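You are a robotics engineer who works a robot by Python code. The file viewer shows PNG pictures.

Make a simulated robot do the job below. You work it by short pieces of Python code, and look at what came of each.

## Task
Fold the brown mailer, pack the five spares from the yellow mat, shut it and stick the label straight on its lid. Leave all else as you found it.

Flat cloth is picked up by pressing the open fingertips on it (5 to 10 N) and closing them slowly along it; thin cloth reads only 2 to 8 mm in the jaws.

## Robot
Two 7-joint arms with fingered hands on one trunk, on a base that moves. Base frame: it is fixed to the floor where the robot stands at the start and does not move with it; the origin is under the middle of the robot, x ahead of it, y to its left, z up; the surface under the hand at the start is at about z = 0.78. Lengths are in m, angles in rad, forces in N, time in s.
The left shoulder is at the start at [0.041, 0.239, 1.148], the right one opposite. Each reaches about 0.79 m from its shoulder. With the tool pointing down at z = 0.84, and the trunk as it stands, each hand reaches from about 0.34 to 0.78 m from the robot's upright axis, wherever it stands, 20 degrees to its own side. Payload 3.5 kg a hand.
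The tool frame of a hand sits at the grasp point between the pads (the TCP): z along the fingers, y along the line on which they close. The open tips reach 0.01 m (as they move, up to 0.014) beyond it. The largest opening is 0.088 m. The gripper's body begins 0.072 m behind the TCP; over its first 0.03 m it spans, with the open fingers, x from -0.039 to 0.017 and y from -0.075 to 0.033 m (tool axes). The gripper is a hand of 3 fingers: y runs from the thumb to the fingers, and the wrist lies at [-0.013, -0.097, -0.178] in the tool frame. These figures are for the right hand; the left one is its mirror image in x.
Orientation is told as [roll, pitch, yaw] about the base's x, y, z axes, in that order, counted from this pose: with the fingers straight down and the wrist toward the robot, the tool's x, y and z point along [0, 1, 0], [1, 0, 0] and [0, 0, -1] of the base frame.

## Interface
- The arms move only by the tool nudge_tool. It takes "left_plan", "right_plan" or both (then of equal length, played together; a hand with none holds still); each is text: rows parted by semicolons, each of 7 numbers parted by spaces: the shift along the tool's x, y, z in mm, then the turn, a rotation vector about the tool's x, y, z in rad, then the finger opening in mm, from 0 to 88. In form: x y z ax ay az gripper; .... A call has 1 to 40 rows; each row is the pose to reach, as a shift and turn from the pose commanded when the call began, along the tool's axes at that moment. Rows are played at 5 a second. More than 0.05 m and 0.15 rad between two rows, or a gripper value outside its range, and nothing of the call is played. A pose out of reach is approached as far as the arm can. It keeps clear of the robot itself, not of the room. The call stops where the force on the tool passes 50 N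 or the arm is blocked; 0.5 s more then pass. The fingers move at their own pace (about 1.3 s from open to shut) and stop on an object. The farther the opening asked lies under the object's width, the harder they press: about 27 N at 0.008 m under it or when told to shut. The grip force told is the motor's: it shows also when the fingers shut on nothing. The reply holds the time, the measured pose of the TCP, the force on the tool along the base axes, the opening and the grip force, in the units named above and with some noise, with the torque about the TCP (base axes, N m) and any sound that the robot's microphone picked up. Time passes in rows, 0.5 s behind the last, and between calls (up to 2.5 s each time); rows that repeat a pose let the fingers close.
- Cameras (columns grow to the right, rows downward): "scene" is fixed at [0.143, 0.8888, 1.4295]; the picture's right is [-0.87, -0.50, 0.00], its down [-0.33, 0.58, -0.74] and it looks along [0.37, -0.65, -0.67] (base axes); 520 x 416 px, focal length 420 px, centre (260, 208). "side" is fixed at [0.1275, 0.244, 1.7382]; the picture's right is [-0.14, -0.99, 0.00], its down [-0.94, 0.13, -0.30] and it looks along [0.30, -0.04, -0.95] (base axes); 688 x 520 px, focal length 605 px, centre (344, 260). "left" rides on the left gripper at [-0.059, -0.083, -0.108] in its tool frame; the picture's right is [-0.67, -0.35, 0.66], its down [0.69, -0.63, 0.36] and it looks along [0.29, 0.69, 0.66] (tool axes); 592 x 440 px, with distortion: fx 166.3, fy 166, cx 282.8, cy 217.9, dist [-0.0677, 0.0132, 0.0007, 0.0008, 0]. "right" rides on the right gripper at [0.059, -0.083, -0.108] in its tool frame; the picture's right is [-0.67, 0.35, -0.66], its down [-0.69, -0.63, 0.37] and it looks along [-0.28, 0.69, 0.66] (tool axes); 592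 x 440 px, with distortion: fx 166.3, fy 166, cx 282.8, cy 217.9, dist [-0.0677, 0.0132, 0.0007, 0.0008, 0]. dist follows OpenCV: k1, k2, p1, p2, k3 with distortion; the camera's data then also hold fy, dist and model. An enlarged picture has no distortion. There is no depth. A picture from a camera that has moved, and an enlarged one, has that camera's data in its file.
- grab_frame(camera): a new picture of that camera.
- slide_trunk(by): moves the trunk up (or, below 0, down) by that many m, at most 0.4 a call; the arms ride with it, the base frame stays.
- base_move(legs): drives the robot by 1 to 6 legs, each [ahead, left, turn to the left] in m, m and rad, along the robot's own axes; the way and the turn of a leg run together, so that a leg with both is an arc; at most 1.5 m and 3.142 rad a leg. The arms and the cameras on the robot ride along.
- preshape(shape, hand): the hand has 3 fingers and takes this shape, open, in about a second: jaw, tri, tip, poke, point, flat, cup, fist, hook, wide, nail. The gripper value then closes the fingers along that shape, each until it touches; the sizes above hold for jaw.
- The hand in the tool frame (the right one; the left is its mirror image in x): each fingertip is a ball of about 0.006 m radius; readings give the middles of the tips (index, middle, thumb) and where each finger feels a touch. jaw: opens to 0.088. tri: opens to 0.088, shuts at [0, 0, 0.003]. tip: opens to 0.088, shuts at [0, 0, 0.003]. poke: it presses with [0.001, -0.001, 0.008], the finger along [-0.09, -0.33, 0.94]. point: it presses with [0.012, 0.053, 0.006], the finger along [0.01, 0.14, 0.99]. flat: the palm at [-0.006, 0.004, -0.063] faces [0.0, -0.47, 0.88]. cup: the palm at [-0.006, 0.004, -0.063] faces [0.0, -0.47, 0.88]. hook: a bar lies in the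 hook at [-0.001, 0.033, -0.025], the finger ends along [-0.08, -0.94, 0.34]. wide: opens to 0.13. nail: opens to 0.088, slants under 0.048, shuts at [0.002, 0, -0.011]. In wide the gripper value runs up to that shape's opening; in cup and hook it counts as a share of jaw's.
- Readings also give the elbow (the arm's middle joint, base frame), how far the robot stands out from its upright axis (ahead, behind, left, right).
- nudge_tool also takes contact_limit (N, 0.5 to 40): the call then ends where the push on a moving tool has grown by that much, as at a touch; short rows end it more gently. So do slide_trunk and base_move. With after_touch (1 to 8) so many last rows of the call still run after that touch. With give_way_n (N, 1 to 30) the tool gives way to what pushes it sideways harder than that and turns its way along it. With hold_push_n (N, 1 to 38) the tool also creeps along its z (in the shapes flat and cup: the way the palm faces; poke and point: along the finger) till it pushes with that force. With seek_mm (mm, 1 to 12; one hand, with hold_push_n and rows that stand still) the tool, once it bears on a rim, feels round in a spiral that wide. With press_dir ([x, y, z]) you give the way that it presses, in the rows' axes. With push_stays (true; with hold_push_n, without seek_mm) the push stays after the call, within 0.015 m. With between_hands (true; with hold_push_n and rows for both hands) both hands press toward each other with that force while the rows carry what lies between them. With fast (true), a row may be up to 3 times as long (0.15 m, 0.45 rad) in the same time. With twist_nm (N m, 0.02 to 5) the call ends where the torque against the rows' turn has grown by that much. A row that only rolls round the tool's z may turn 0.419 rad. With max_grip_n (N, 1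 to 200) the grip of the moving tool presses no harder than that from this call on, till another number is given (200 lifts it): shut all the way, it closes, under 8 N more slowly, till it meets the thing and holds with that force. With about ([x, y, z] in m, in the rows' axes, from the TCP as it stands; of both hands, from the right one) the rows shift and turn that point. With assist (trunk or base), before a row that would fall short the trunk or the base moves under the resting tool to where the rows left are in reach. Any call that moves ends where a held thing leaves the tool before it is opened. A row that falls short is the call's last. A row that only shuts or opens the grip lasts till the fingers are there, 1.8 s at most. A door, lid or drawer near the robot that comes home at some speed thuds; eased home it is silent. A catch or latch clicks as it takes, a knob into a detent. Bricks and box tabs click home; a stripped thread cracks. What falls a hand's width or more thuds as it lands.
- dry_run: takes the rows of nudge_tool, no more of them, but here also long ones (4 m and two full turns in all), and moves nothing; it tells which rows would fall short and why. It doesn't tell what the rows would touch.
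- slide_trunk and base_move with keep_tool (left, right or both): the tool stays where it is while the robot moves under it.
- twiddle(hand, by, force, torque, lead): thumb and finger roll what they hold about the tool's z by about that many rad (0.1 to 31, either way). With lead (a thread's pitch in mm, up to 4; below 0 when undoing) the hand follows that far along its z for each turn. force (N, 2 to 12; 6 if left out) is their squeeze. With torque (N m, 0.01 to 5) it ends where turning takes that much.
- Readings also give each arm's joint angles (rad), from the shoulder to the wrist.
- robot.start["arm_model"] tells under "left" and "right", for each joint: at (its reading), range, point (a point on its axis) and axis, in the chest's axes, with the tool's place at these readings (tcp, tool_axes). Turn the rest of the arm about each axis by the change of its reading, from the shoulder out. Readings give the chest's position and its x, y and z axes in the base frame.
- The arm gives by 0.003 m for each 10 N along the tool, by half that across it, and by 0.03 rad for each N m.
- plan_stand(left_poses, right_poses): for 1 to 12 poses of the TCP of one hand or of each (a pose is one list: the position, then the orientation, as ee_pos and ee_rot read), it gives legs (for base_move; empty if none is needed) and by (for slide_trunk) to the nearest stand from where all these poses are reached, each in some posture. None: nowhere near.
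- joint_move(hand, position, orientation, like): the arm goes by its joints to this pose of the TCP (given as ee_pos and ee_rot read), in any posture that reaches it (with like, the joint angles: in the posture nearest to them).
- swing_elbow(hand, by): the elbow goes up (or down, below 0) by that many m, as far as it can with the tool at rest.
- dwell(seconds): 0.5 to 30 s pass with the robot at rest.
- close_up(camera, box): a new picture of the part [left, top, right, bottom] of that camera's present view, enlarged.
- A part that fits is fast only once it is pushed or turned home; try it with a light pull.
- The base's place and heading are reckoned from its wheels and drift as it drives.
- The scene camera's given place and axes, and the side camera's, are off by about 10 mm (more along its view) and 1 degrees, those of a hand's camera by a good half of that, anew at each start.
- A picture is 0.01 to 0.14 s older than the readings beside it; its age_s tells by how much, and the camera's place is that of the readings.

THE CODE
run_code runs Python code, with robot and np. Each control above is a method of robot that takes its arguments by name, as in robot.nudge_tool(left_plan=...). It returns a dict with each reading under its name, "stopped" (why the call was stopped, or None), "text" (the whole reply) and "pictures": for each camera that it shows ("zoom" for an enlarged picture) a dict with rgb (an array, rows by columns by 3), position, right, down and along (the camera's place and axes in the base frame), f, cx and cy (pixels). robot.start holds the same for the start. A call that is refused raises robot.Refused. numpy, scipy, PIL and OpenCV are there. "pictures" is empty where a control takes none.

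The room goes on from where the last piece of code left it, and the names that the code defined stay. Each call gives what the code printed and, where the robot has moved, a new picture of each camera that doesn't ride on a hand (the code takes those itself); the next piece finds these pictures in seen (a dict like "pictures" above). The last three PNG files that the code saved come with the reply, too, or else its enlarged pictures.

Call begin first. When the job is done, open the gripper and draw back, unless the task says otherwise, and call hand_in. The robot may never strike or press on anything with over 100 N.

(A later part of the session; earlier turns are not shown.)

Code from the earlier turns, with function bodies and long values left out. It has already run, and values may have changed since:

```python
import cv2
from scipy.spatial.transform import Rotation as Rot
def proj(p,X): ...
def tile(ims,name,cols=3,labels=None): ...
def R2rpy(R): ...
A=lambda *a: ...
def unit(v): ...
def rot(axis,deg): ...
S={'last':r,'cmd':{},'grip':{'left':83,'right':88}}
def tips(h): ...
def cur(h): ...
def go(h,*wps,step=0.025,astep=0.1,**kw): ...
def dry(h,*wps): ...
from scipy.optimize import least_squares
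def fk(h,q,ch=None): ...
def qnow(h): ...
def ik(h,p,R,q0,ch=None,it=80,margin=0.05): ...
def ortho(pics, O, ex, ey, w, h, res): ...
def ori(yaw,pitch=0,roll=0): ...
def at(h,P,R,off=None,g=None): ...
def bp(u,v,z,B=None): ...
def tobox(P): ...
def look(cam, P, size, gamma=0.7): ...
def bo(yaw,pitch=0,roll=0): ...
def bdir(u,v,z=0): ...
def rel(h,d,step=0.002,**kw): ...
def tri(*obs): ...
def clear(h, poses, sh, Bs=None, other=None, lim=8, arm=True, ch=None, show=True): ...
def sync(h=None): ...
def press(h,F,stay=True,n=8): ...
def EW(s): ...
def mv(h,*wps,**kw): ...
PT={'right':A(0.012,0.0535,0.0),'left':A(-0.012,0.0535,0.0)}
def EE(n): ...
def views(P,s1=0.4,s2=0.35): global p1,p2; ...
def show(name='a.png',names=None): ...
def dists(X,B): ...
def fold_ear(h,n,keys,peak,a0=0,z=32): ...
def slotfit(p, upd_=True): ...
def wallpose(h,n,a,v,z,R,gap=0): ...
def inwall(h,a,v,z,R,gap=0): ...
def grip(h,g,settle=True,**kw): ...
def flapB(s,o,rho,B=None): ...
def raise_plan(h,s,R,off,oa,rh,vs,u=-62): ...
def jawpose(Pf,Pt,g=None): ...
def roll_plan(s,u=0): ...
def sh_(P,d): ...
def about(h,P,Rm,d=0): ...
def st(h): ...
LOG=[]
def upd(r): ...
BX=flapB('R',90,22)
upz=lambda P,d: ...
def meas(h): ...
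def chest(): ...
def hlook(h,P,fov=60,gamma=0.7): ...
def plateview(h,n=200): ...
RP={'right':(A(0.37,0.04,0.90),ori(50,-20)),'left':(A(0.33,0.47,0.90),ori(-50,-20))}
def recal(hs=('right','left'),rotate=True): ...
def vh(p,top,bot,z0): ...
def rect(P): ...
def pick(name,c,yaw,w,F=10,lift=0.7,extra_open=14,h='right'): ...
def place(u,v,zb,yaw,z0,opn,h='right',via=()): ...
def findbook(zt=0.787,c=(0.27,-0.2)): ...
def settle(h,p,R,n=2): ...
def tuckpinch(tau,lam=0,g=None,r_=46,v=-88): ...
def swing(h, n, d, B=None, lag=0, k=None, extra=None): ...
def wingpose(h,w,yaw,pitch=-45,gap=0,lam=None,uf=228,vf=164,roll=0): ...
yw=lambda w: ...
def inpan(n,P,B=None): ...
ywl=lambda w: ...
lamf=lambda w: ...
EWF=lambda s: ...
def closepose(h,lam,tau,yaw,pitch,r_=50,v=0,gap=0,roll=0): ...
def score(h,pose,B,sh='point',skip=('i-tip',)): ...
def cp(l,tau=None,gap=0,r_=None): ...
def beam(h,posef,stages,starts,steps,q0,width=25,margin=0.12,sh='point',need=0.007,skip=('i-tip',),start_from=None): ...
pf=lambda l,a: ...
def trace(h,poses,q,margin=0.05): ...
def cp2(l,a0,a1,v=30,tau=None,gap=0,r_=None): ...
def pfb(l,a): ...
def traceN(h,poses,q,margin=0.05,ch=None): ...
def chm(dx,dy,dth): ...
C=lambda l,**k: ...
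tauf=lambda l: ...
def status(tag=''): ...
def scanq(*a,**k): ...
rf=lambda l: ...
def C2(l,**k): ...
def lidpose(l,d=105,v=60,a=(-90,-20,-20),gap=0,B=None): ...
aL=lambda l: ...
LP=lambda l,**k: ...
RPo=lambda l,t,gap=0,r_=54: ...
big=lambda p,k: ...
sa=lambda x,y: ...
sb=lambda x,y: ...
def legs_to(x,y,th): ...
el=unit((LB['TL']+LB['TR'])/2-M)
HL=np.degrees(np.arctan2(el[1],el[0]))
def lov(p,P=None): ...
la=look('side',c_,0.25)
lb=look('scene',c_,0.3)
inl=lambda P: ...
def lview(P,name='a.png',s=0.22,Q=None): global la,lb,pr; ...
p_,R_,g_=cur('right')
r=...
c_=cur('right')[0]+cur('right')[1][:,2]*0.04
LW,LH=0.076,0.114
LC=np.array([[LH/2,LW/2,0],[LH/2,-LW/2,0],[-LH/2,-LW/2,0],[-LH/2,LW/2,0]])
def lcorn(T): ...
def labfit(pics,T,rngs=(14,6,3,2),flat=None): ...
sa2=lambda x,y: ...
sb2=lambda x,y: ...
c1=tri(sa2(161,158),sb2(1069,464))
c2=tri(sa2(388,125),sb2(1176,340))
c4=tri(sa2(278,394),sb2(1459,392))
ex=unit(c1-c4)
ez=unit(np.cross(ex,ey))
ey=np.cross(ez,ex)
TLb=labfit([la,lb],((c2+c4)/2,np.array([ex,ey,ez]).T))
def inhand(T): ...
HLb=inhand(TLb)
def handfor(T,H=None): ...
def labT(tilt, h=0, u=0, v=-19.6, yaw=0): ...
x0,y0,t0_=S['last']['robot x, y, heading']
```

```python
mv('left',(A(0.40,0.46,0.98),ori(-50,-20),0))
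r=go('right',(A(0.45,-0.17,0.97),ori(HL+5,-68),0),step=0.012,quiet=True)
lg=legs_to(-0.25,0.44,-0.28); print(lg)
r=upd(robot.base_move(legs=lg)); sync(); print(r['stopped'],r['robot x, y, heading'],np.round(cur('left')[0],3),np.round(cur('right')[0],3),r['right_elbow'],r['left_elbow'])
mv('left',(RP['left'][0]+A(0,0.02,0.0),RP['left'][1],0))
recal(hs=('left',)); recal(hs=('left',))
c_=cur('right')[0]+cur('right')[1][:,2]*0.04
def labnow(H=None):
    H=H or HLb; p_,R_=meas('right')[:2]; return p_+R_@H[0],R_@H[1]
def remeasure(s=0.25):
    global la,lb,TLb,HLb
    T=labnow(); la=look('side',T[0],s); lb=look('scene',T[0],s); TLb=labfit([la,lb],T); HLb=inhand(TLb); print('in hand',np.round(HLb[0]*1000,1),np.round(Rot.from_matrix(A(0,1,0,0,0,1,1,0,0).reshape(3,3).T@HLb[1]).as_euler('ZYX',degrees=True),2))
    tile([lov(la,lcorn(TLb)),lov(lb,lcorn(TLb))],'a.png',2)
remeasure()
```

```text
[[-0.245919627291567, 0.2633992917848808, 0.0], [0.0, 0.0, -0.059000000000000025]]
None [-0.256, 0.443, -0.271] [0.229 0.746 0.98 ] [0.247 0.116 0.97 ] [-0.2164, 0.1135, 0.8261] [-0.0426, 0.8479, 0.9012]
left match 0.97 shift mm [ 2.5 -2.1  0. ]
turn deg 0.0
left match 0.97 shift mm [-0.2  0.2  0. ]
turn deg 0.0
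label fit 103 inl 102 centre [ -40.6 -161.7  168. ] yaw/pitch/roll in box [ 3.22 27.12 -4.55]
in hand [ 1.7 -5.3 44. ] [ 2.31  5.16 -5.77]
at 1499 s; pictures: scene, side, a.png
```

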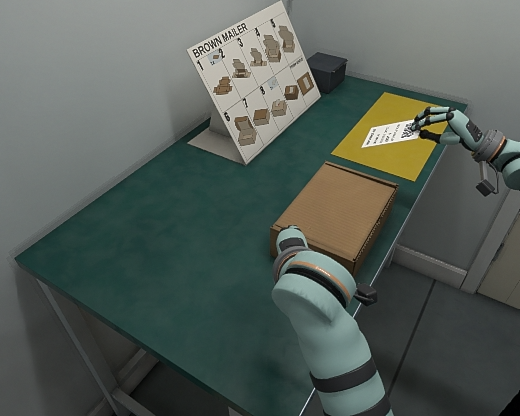

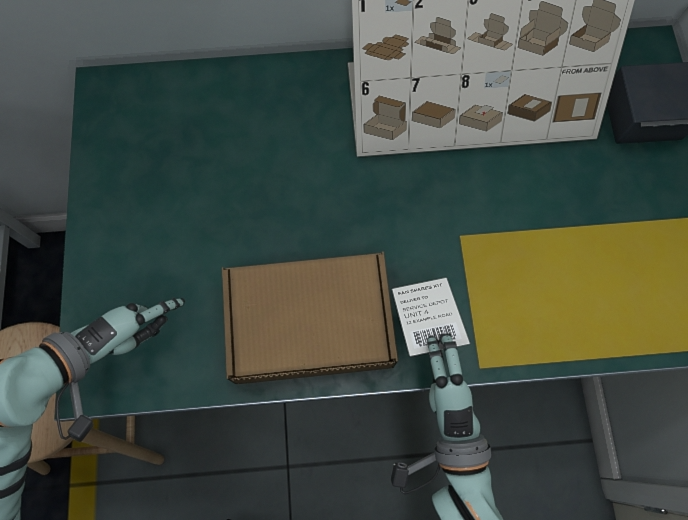

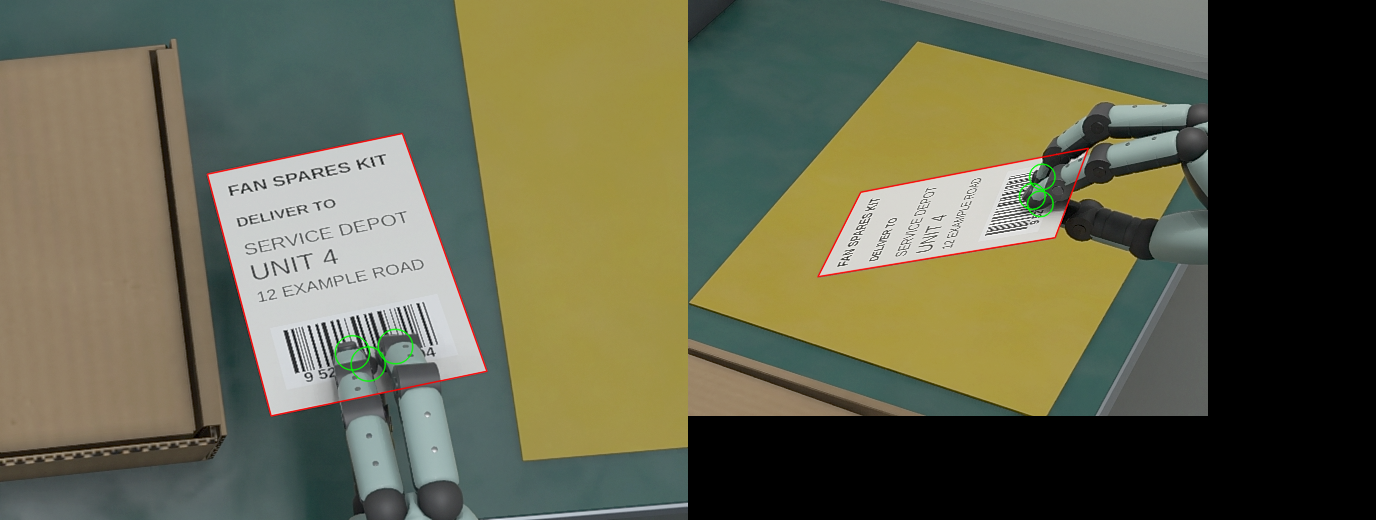

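```python
def lidmap(res=0.0003,z=77.5):
    p=look('side',bp(0,0,78),0.34); O=bp(100,135,z)
    im=ortho([p],O,bdir(0,-1000,0),bdir(-1000,0,0),900,666,res); return im,p
def lidedges(im):
    g=cv2.GaussianBlur(im.astype(np.float32),(0,0),1.0); rr=g[...,0]; out={}
    def line(name,pts):
        pts=np.array(pts); k=np.polyfit(pts[:,0],pts[:,1],1); e=pts[:,1]-np.polyval(k,pts[:,0]); m=np.abs(e)<max(0.25,2*np.median(np.abs(e))); k=np.polyfit(pts[m,0],pts[m,1],1); out[name]=k
    for name,vc,sg in (('left',110,1),('right',-110,-1)):
        pts=[]
        for u_ in np.arange(-65,66,4):
            y=int((100-u_)/0.3); xs=np.arange(int((135-vc-7)/0.3),int((135-vc+7)/0.3)); d=sg*np.gradient(rr[y,xs]); k=d[1:-1].argmax()+1; o=(d[k-1]-d[k+1])/(2*(d[k-1]-2*d[k]+d[k+1])); pts.append((100-y*0.3,135-(xs[k]+o)*0.3))
        line(name,pts); print(name,'edge v',round(out[name][1],2),'yaw',round(np.degrees(out[name][0]),2))
    for name,uc,sg in (('back',82,1),('front',-79,-1)):
        pts=[]
        for v_ in np.arange(-95,96,5):
            x=int((135-v_)/0.3); ys=np.arange(int((100-uc-6)/0.3),int((100-uc+6)/0.3)); d=sg*np.gradient(rr[ys,x]); k=d[1:-1].argmax()+1; o=(d[k-1]-d[k+1])/(2*(d[k-1]-2*d[k]+d[k+1])); pts.append((135-x*0.3,100-(ys[k]+o)*0.3))
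        line(name,pts); print(name,'edge u',round(out[name][1],2),'yaw',round(-np.degrees(out[name][0]),2))
    return out
im,_=lidmap(); E_=lidedges(im); tile([im],'a.png',1)
```

```text
left edge v 112.16 yaw 0.36
right edge v -108.58 yaw -0.04
back edge u 80.79 yaw 0.05
front edge u -81.47 yaw 0.04
at 1499 s; pictures: a.png
```

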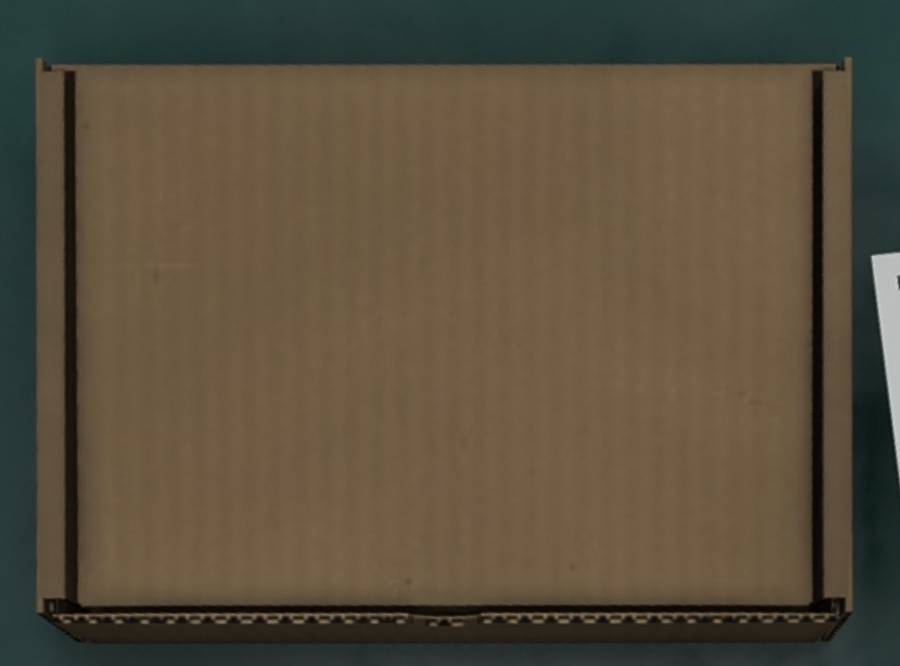

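```python
d_=bdir(-0.3,1.8,0); BX['x']+=d_[0]; BX['y']+=d_[1]; BX['th']+=0.05; BX.update(lid=90.5,B=91,tuck=88,F=87)
P=handfor(labT(28,30)); P1=handfor(labT(28,12))
mv('right',(P[0]+A(0,0,0.02),P[1],0),P1,step=0.012); print(S['last']['right_elbow'])
for k in range(2):
    r=upd(robot.dwell(seconds=0.6)); remeasure()
    T=labT(28,12); dR=T[1]@TLb[1].T; p_,R_,g_=cur('right')
    if k==0: go('right',(T[0]+dR@(p_-TLb[0]),dR@R_,0),quiet=True)
print(np.round([tobox(x) for x in lcorn(TLb)],1))
```

```text
[-0.1485, 0.1287, 0.8394]
label fit 102 inl 102 centre [  6.9 -21.7 117.7] yaw/pitch/roll in box [-2.2  27.78  5.06]
in hand [-1.9 -5.3 44.5] [0.45 4.65 0.48]
label fit 101 inl 101 centre [  6.1 -19.8 118. ] yaw/pitch/roll in box [-0.14 27.9   0.05]
in hand [-2.3 -5.8 46.2] [0.42 4.82 0.19]
[[ 56.6  18.1  91.4]
 [ 56.4 -57.9  91.3]
 [-44.4 -57.7 144.7]
 [-44.2  18.3 144.7]]
at 1506 s; pictures: scene, side, a.png
```

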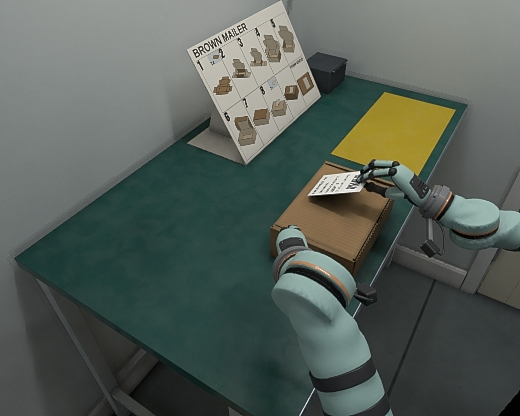

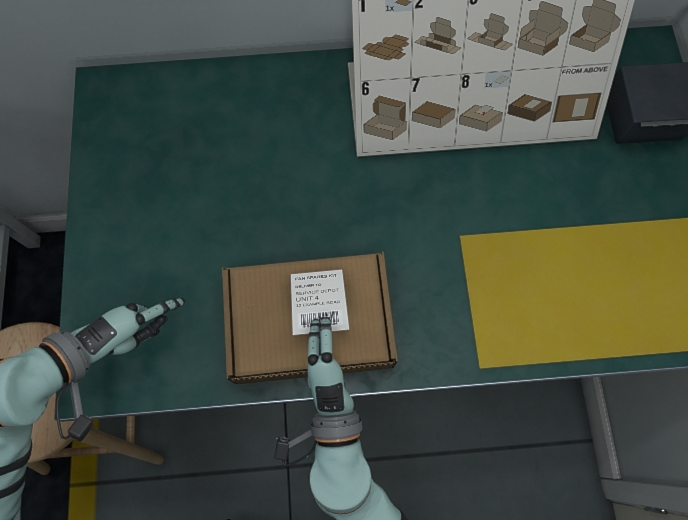

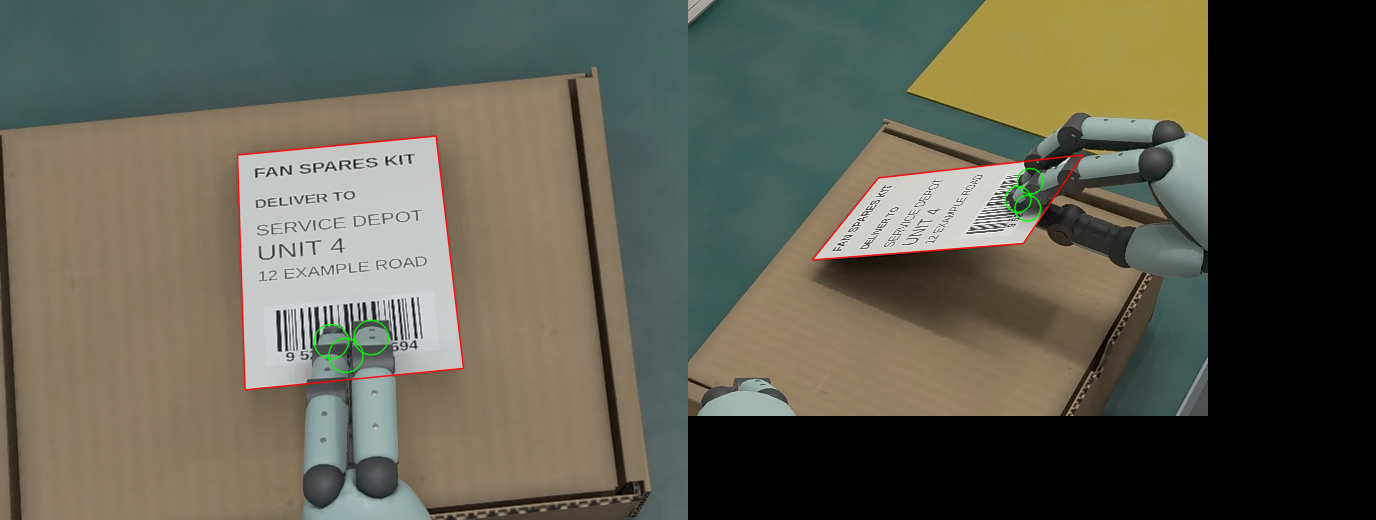

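```python
p0_,R0_,_=cur('right'); offp=A(0,0,0.003); Q0=p0_+R0_@offp
Fe=(lcorn(TLb)[0]+lcorn(TLb)[1])/2; Fe0=Fe.copy(); Fe=Fe+A(0,0,-0.0125)
ay=bdir(0,1000,0)
def armpose(tilt,dp=None):
    dp=np.interp(tilt,[8,28],[6,0]) if dp is None else dp
    Q=Fe+rot(ay,tilt-28)@(Q0-Fe0); R=rot(ay,dp)@R0_; return (Q-R@offp,R,0)
print([np.round(tobox(armpose(t)[0])).tolist() for t in (28,18,9)], np.round(np.degrees(R2rpy(armpose(9)[1])),1))
clear('right',[armpose(t) for t in (18,12,9,8)],'jaw',lim=10)
r=go('right',armpose(28),step=0.003,contact_limit=3)
r=go('right',*[armpose(t) for t in (25,22,19)],step=0.003,contact_limit=4); st('right')
def remeasure2(tilt):
    global HLb
    HLb=inhand(labT(tilt)); remeasure(); print(np.round([tobox(x) for x in lcorn(TLb)],1).tolist())
remeasure2(19)
```

```text
[[-33.0, -17.0, 127.0], [-40.0, -17.0, 112.0], [-44.0, -17.0, 97.0]] [ -0.8 -61.2  -1.3]
right gaps t/lid:4@3 t/F:4@3 t-tip/lid:5@3 t-base/F:6@3 t/tuck:7@3 | unreach []
R [0.2978 0.2589 0.9089] rpy [ -0.7 -67.   -1.3] F [-0.7, -1.5, -0.3] w 0.0001 g 10.0 {'touch': [[0.0042, 0.0003, 0.0021], [-0.0093, 0.0002, 0.0014], [-0.0007, -0.0011, 0.0032]]}
R [0.2893 0.259  0.8947] rpy [ -0.9 -63.9  -1.3] F [0.0, 1.0, -0.4] w 0.0001 g 9.7 {'touch': [[0.0038, -0.0002, 0.0037], [-0.0092, -0.0001, 0.0029], [-0.0009, -0.001, 0.0021]]}
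r F [-0.05 -0.33  0.24] w 0.0001 g 9.5 [[-35.9, -12.6, 114.6], [-36.4, -26.8, 116.3], [-39.5, -18.2, 107.5]]
label fit 101 inl 101 centre [  1.8 -19.5  98.2] yaw/pitch/roll in box [ 0.1  18.9  -0.53]
in hand [-2.2  4.8 44.5] [ 0.56 -7.27 -0.5 ]
[[55.6, 18.6, 79.4], [56.0, -57.4, 80.1], [-51.9, -57.6, 117.0], [-52.3, 18.4, 116.4]]
at 1510 s; pictures: scene, side, a.png
```

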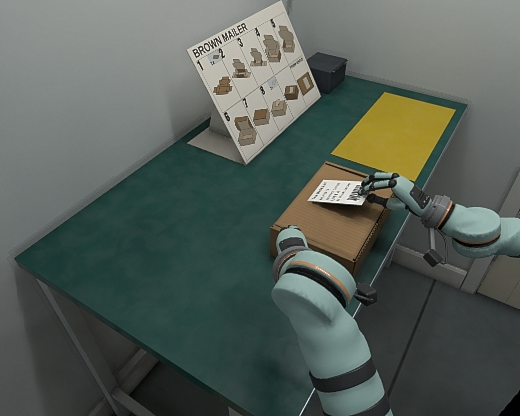

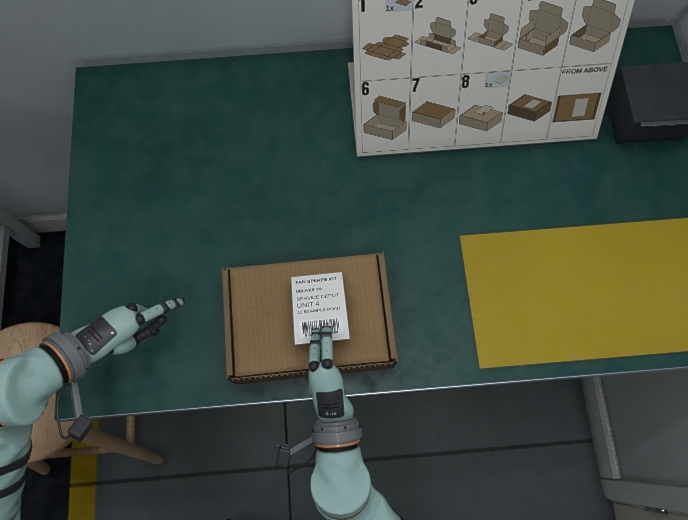

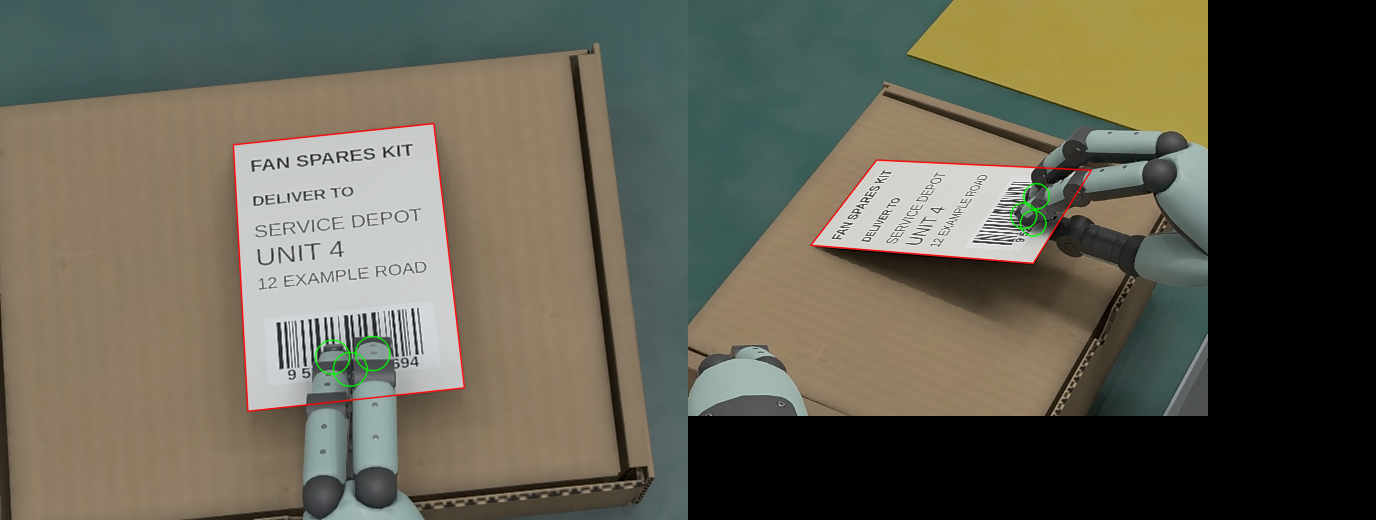

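```python
r=go('right',*[armpose(t) for t in (16,13,10,8.5)],step=0.003,contact_limit=3); st('right')
remeasure2(8.5)
Rl=bo(-72,0)
LF=lambda u,v,z: at('left',bp(u,v,z),Rl,PT['left'],0)
clear('left',[LF(48,-20,87)],'point',other=('right',cur('right'),'jaw'),lim=25)
dry('left',LF(48,100,130),LF(48,-20,105),LF(48,-20,85));
```

```text
R [0.2854 0.258  0.8768] rpy [ -0.6 -61.1  -1.4] F [-0.3, 0.0, -0.4] w 0.0001 g 10.1 {'touch': [[0.0038, 0.0, 0.0046], [-0.0098, -0.0003, 0.0038], [-0.0006, -0.0011, -0.0002]]}
r F [-0.39 -0.11  0.29] w 0.0001 g 10.6 [[-39.6, -13.7, 96.6], [-40.1, -27.9, 98.4], [-43.6, -19.3, 89.6]]
label fit 100 inl 100 centre [ -0.4 -19.2  87.7] yaw/pitch/roll in box [ 1.52  8.13 -0.45]
in hand [-0.8 14.  42. ] [  2.18 -20.73  -1.2 ]
[[54.9, 20.3, 79.4], [57.0, -55.7, 80.0], [-55.8, -58.7, 96.1], [-57.9, 17.3, 95.5]]
left gaps i-tip/lid:2@0 i/lid:14@0 t/lid:25@0 | unreach []
every row is in reach
left fingertips at the last pose, as now bent (base frame): [[0.377, 0.252, 0.866], [0.379, 0.314, 0.914], [0.366, 0.277, 0.889]]
at 1512 s; pictures: scene, side, a.png
```

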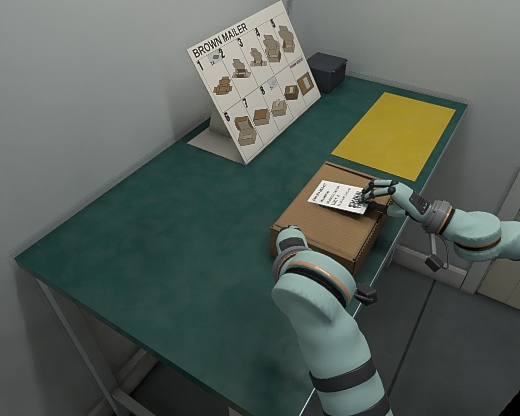

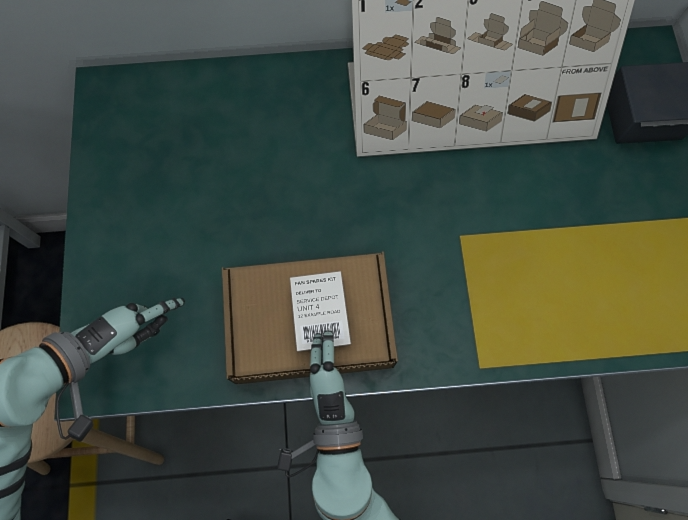

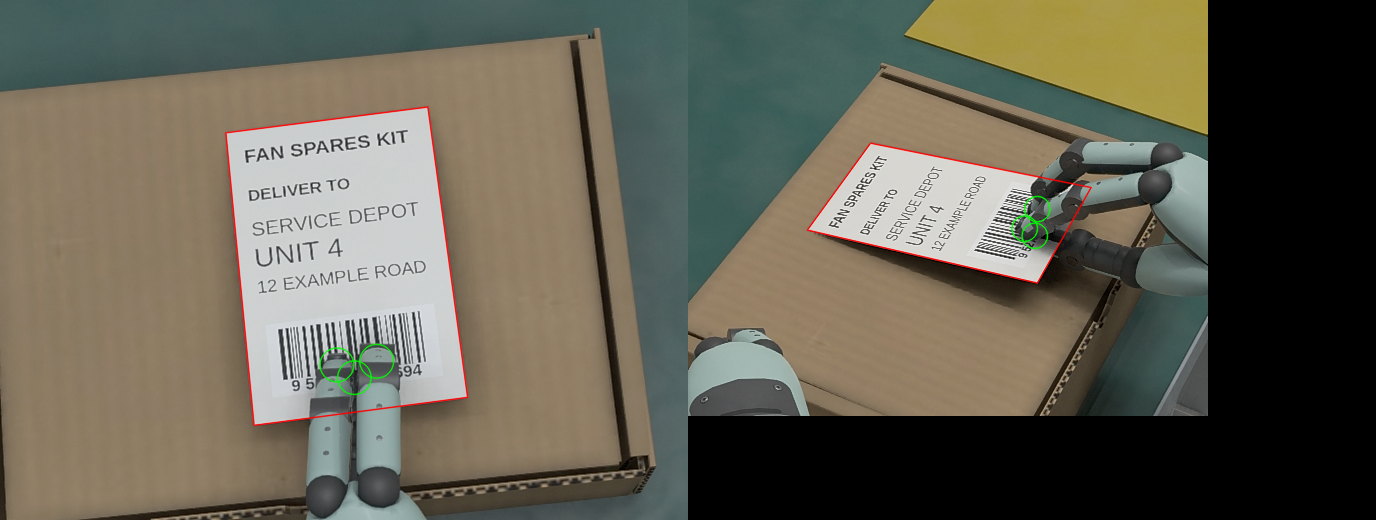

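```python
def labyaw(T): return Rot.from_matrix(rot((0,0,1),-BX['th'])@T[1]).as_euler('ZYX',degrees=True)[0]
for k in range(3):
    yv=labyaw(TLb)
    if abs(yv)<0.3: break
    p_,R_,g_=cur('right'); Rz=rot((0,0,1),-yv); c_=TLb[0]
    r=go('right',(c_+Rz@(p_-c_),Rz@R_,0),step=0.001,astep=0.008,quiet=True); upd(robot.dwell(seconds=0.6))
    remeasure2(8.3)
```

```text
label fit 100 inl 100 centre [ -0.5 -17.9  87.9] yaw/pitch/roll in box [ 1.13  8.3  -0.45]
in hand [-0.5 13.7 42.2] [  2.92 -20.55  -1.57]
[[55.1, 21.2, 79.4], [56.7, -54.8, 80.0], [-56.1, -57.0, 96.4], [-57.6, 19.0, 95.8]]
label fit 101 inl 101 centre [ -0.2 -17.2  87.9] yaw/pitch/roll in box [ 0.48  8.3  -0.3 ]
in hand [-0.5 14.3 42.1] [  3.56 -20.47  -1.75]
[[55.9, 21.3, 79.4], [56.6, -54.7, 79.8], [-56.2, -55.6, 96.3], [-56.9, 20.3, 95.9]]
label fit 100 inl 100 centre [ -0.1 -17.2  88.1] yaw/pitch/roll in box [-1.14  8.08 -0.94]
in hand [-0.4 14.7 42.2] [  2.4  -20.71  -1.86]
[[57.0, 19.6, 79.5], [55.6, -56.4, 80.7], [-57.2, -54.1, 96.7], [-55.9, 21.9, 95.5]]
at 1517 s; pictures: scene, side, a.png
```

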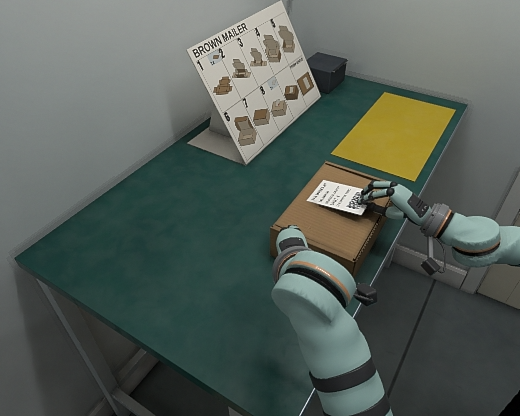

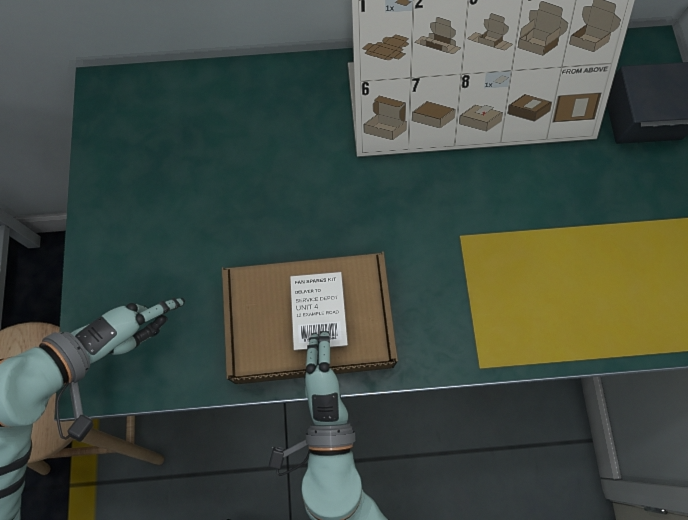

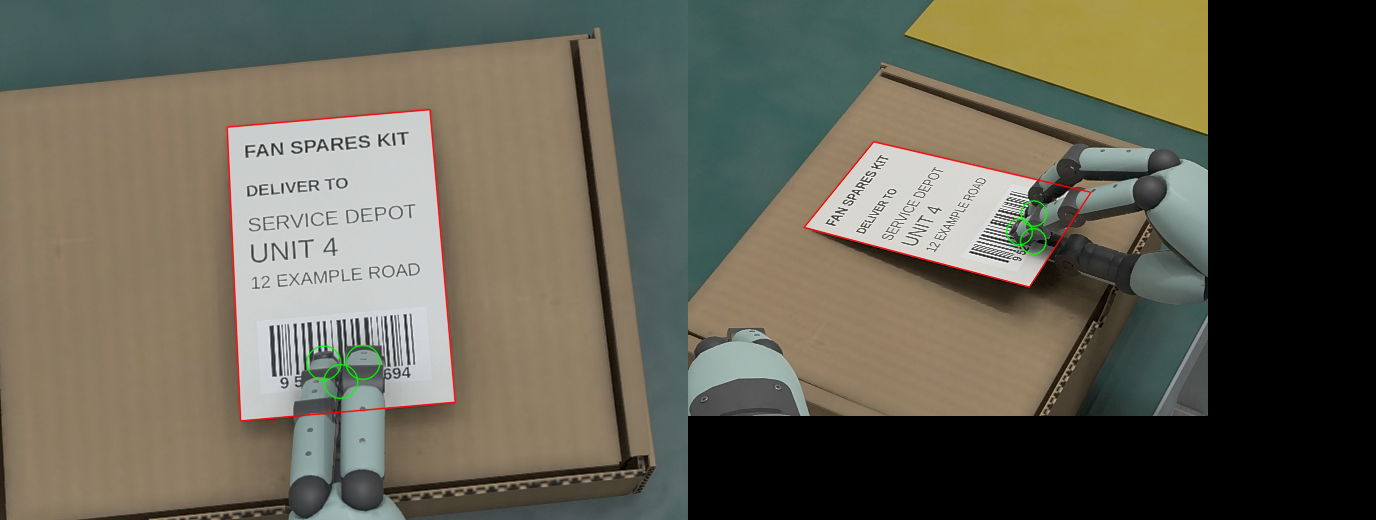

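```python
for k in range(3):
    yv=labyaw(TLb)
    if abs(yv)<0.4: break
    p_,R_,g_=cur('right'); Rz=rot((0,0,1),-yv*0.8); c_=(lcorn(TLb)[0]+lcorn(TLb)[1])/2
    r=go('right',(c_+Rz@(p_-c_),Rz@R_,0),step=0.001,astep=0.008,quiet=True); upd(robot.dwell(seconds=1.0))
    remeasure2(8.3)
```

```text
label fit 99 inl 99 centre [ -0.3 -18.4  88.2] yaw/pitch/roll in box [-0.9  8.2 -0.9]
in hand [-0.9 14.8 42.2] [  1.86 -20.55  -1.56]
[[56.7, 18.7, 79.5], [55.6, -57.2, 80.6], [-57.2, -55.5, 96.9], [-56.2, 20.5, 95.7]]
label fit 100 inl 100 centre [ -0.2 -19.1  87.9] yaw/pitch/roll in box [ 0.65  8.36 -0.25]
in hand [ 1.  13.1 41.9] [  2.9  -20.48  -1.38]
[[55.8, 19.5, 79.5], [56.7, -56.5, 79.8], [-56.1, -57.8, 96.4], [-57.0, 18.2, 96.1]]
label fit 101 inl 101 centre [ -0.2 -18.1  87.9] yaw/pitch/roll in box [ 0.43  8.33 -0.24]
in hand [ 0.5 15.  44. ] [  3.32 -20.33  -1.58]
[[55.9, 20.3, 79.4], [56.5, -55.7, 79.8], [-56.3, -56.5, 96.3], [-56.9, 19.5, 96.0]]
at 1522 s; pictures: scene, side, a.png
```

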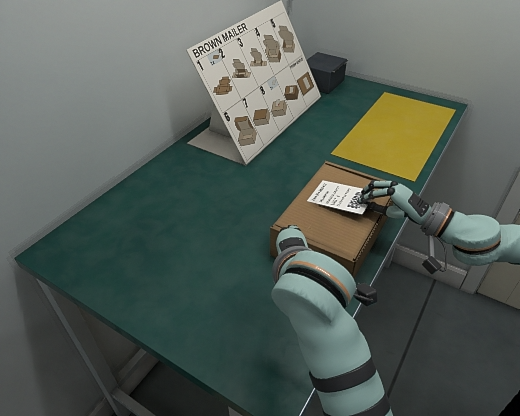

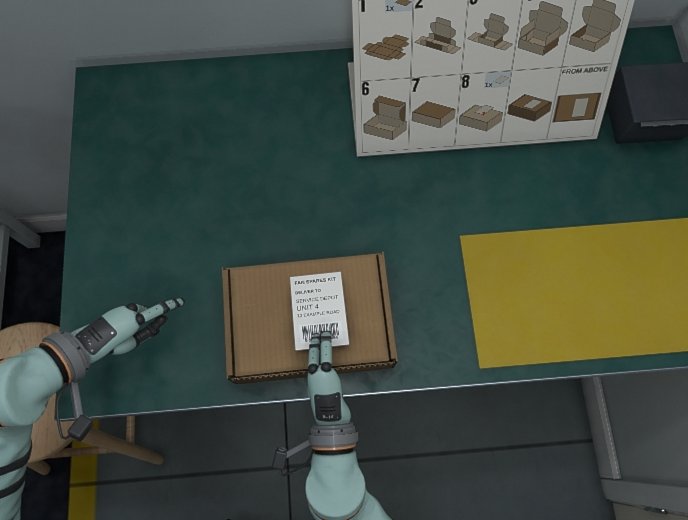

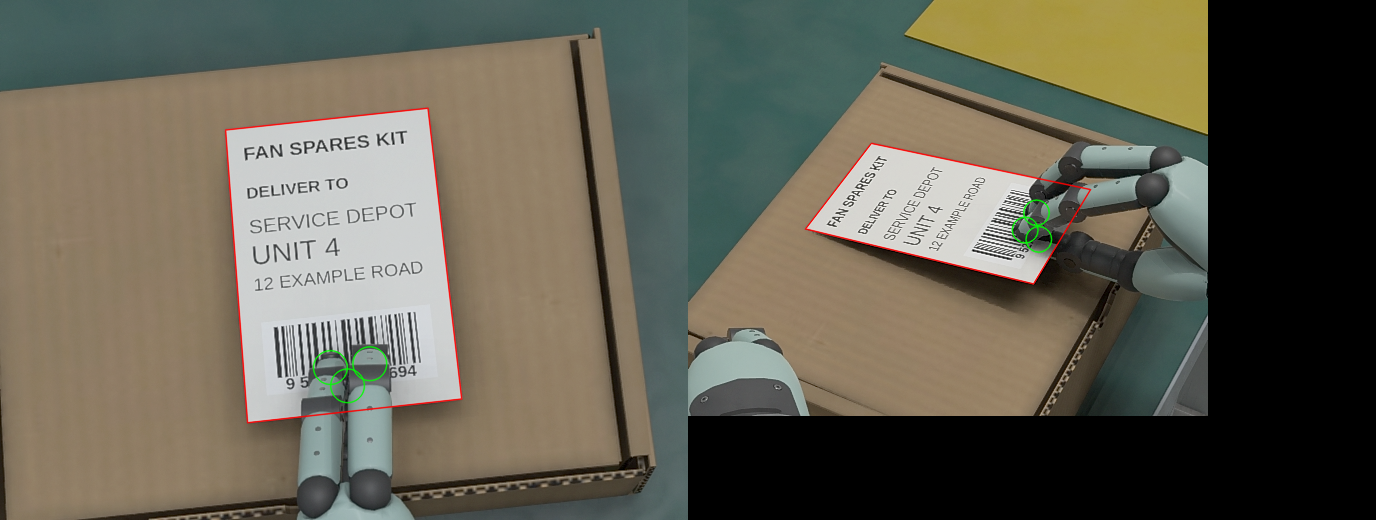

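```python
mv('left',LF(48,110,135),LF(48,-18,112),LF(48,-18,96),step=0.015)
r=rel('left',A(0,0,-0.016),step=0.001,contact_limit=2); st('left')
r=press('left',2.5,n=6); st('left'); st('right')
remeasure2(8.3)
```

```text
STOP: stopped in row 13 (left hand): touch
L [0.3732 0.3087 0.8669] rpy [ -0.5   0.  -73.6] F [0.5, 0.2, 1.4] w 0.0001 g 0.2 {'touch': [[-0.0119, 0.0532, 0.005], None, None]}
l F [-0.21  0.11  1.19] w 0.0001 g 0.0 [[48.5, -17.3, 84.6], [50.9, 44.0, 132.1], [37.4, 6.9, 107.1]]
L [0.3737 0.3092 0.8668] rpy [ -0.1  -0.2 -73.7] F [0.5, -1.2, 2.2] w 0.0806 g 0.1 {'mean force': [0.35, 0.18, 2.12], 'touch': [[-0.0141, 0.0545, 0.0045], None, None]}
l F [ 0.38 -0.5   2.3 ] w 0.0806 g 0.0 [[48.3, -18.1, 85.4], [49.2, 43.5, 133.5], [35.8, 6.5, 108.4]]
r F [-0.2   0.08  0.07] w 0.0001 g 9.7 [[-39.6, -11.9, 98.9], [-39.7, -25.9, 99.1], [-45.4, -17.1, 91.7]]
label fit 52 inl 52 centre [ -0.5 -18.4  87.9] yaw/pitch/roll in box [ 0.6   8.37 -0.26]
in hand [ 0.6 13.3 43.3] [  3.5  -20.23  -1.68]
[[55.5, 20.1, 79.4], [56.3, -55.8, 79.8], [-56.5, -57.0, 96.4], [-57.3, 19.0, 96.0]]
at 1533 s; pictures: scene, side, a.png
```

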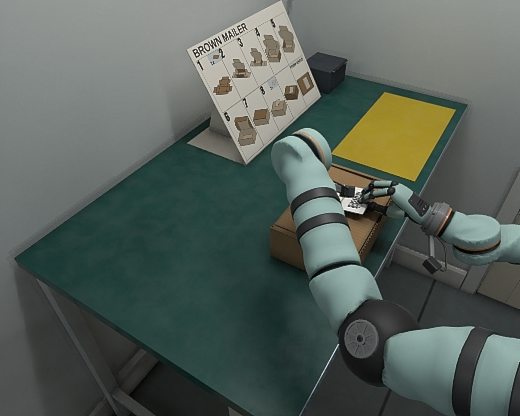

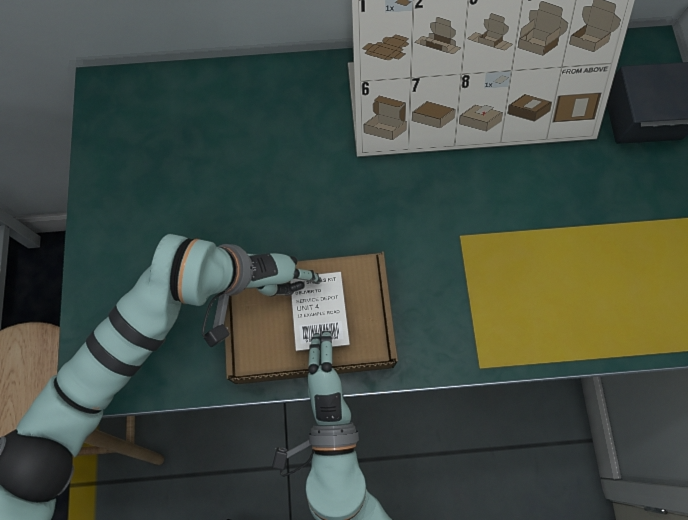

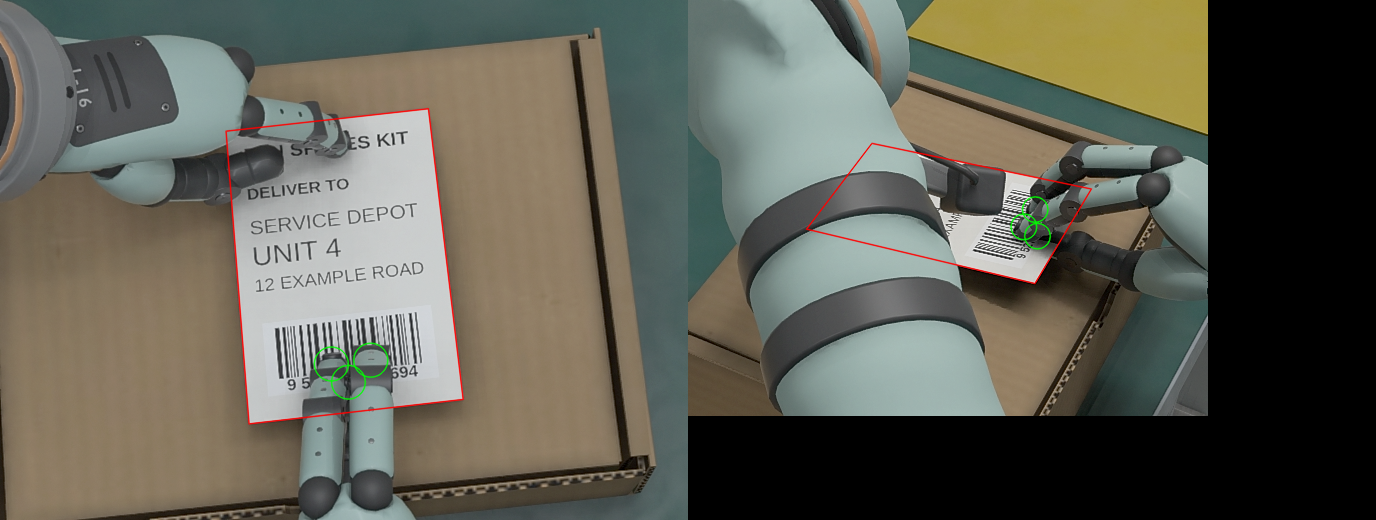

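```python
r=grip('right',9); st('right')
remeasure2(6.5)
r=rel('right',bdir(-22,0,0),step=0.002,contact_limit=4); st('right')
r=rel('right',bdir(-25,0,6),step=0.005,quiet=True); st('right'); st('left')
T0=(bp(0,-18.4,78),rot((0,0,1),BX['th'])@rot((0,1,0),-1.5))
la=look('side',T0[0],0.25); lb=look('scene',T0[0],0.25); TLb=labfit([la,lb],T0); pr=hlook('right',T0[0],80)
tile([lov(la,lcorn(TLb)),lov(lb,lcorn(TLb)),pr['im']],'a.png',2); print(LOG[-1])
```

```text
R [0.2847 0.2591 0.878 ] rpy [ -0.6 -61.3  -3.7] F [-0.4, 0.4, -0.3] w 0.0075 g 0.0 {'mean force': [0.02, 0.11, -0.04]}
r F [-0.15  0.01 -0.18] w 0.0076 g 0.2 [[-37.4, -12.0, 103.3], [-38.9, -25.6, 103.5], [-47.2, -16.3, 86.0]]
label fit 51 inl 51 centre [ -0.7 -18.4  86.2] yaw/pitch/roll in box [ 0.57  6.53 -0.23]
in hand [ 0.7 11.9 43.9] [  3.52 -22.13  -1.65]
[[55.5, 20.2, 79.5], [56.3, -55.8, 79.8], [-56.9, -57.0, 92.8], [-57.7, 19.0, 92.5]]
R [0.2612 0.2595 0.8766] rpy [ -0.6 -61.3  -3.7] F [-0.3, 0.3, -0.3] w 0.0086 g 0.0 
r F [ 0.02  0.09 -0.27] w 0.0086 g 0.1 [[-61.2, -12.7, 103.2], [-61.5, -25.8, 102.6], [-70.1, -16.9, 84.6]]
r F [ 0.09  0.   -0.12] w 0.0087 g 0.1 [[-86.1, -12.1, 110.4], [-86.4, -25.2, 109.8], [-95.1, -16.2, 91.8]]
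l F [0.27 0.13 2.12] w 0.0809 g 0.1 [[47.3, -19.8, 83.3], [48.0, 42.0, 130.7], [34.6, 5.0, 105.6]]
label fit 75 inl 75 centre [ -1.  -18.3  77.9] yaw/pitch/roll in box [ 0.29 -1.65  0.09]
(784.1, ['heard: click, click, click, click'])
at 1543 s; pictures: scene, side, a.png
```

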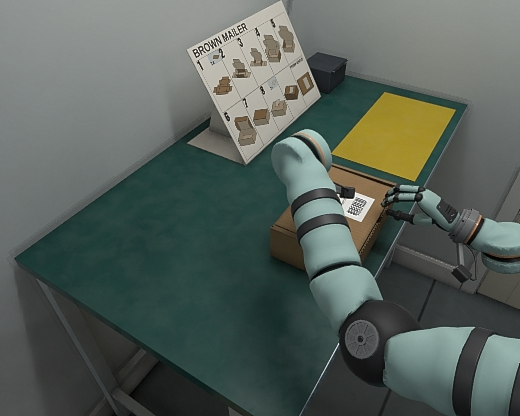

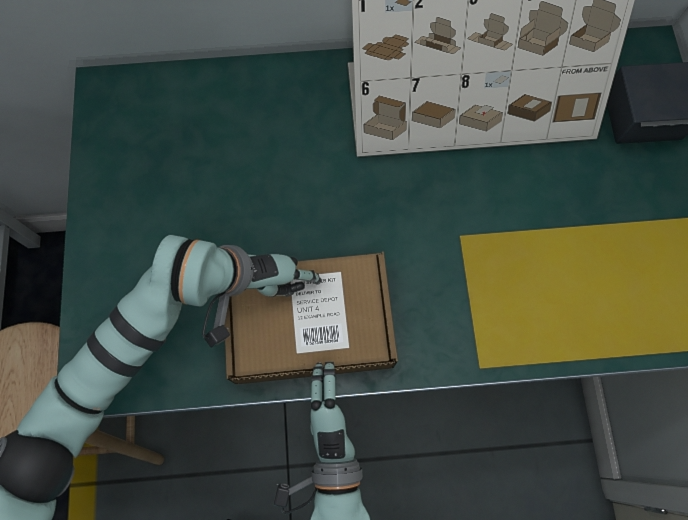

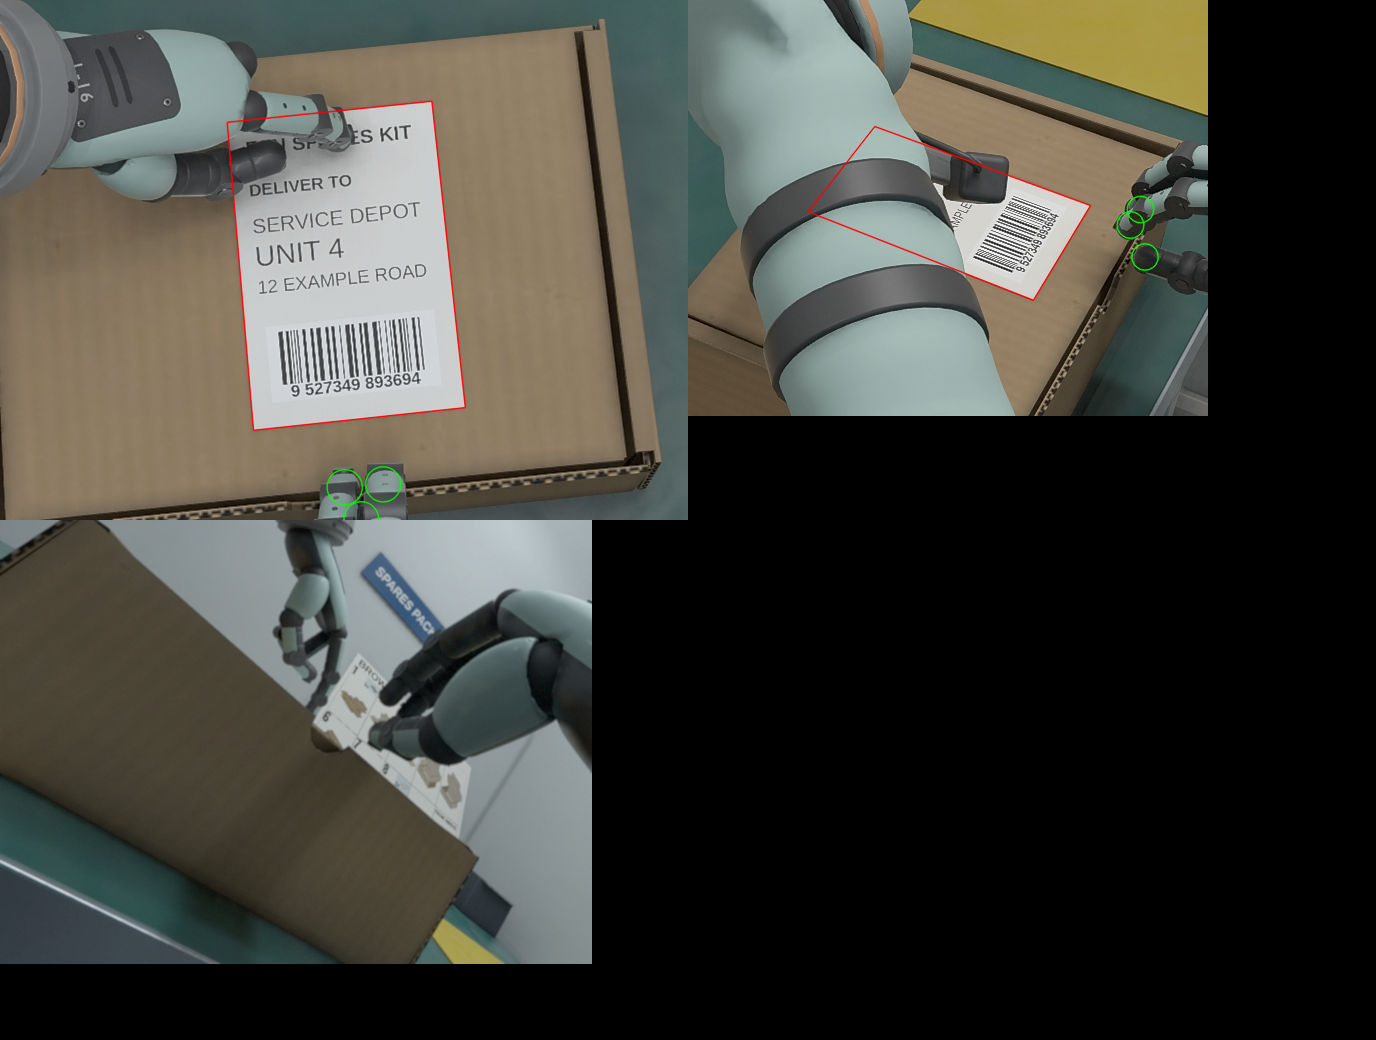

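```python
r=go('right',(cur('right')[0]+bdir(-25,-20,25),None,9),(A(0.24,0.06,0.96),ori(15,-55),40),quiet=True); print(r['right_elbow'])
r=press('left',8,stay=False,n=10); st('left')
def dab(u,v,F,n=9):
    mv('left',LF(u,v,93),step=0.012,minok=-3)
    r=rel('left',A(0,0,-0.018),step=0.002,contact_limit=2.5,quiet=True)
    r=press('left',F,stay=False,n=n); t=tobox(tips('left')[0]); print('   at',np.round(t,1))
    rel('left',A(0,0,0.014),step=0.005,quiet=True)
rel('left',A(0,0,0.014),step=0.005,quiet=True)
dab(0,-18,8,n=12)
la=look('side',T0[0],0.3); lb=look('scene',T0[0],0.3); TLb=labfit([la,lb],TLb)
tile([la['im'],lb['im']],'a.png',2); print(LOG[-1])
```

```text
[-0.2357, -0.0782, 0.9774]
L [0.3732 0.3072 0.8626] rpy [ -0.1  -1.  -73.6] F [-1.2, 0.5, 8.5] w 0.0805 g 0.0 {'mean force': [-0.63, 2.05, 6.74], 'touch': [[-0.0114, 0.0576, 0.0033], None, None]}
l F [-0.98  1.92  9.11] w 0.0 g 0.0 [[47.9, -20.4, 83.1], [48.5, 42.9, 129.4], [35.3, 5.5, 104.8]]
  STOP: stopped in row 8 (left hand): touch
L [0.327  0.3129 0.8613] rpy [ -0.1  -0.9 -73.6] F [0.9, 0.6, 8.5] w 0.0001 g 0.0 {'mean force': [-0.01, 1.29, 6.89], 'touch': [[-0.0103, 0.0564, 0.0041], None, None]}
   at [  1.6 -16.4  81.3]
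label fit 67 inl 67 centre [ -0.9 -18.3  77.5] yaw/pitch/roll in box [ 0.34 -1.98  0.52]
(784.1, ['heard: click, click, click, click'])
at 1559 s; pictures: scene, side, a.png
```

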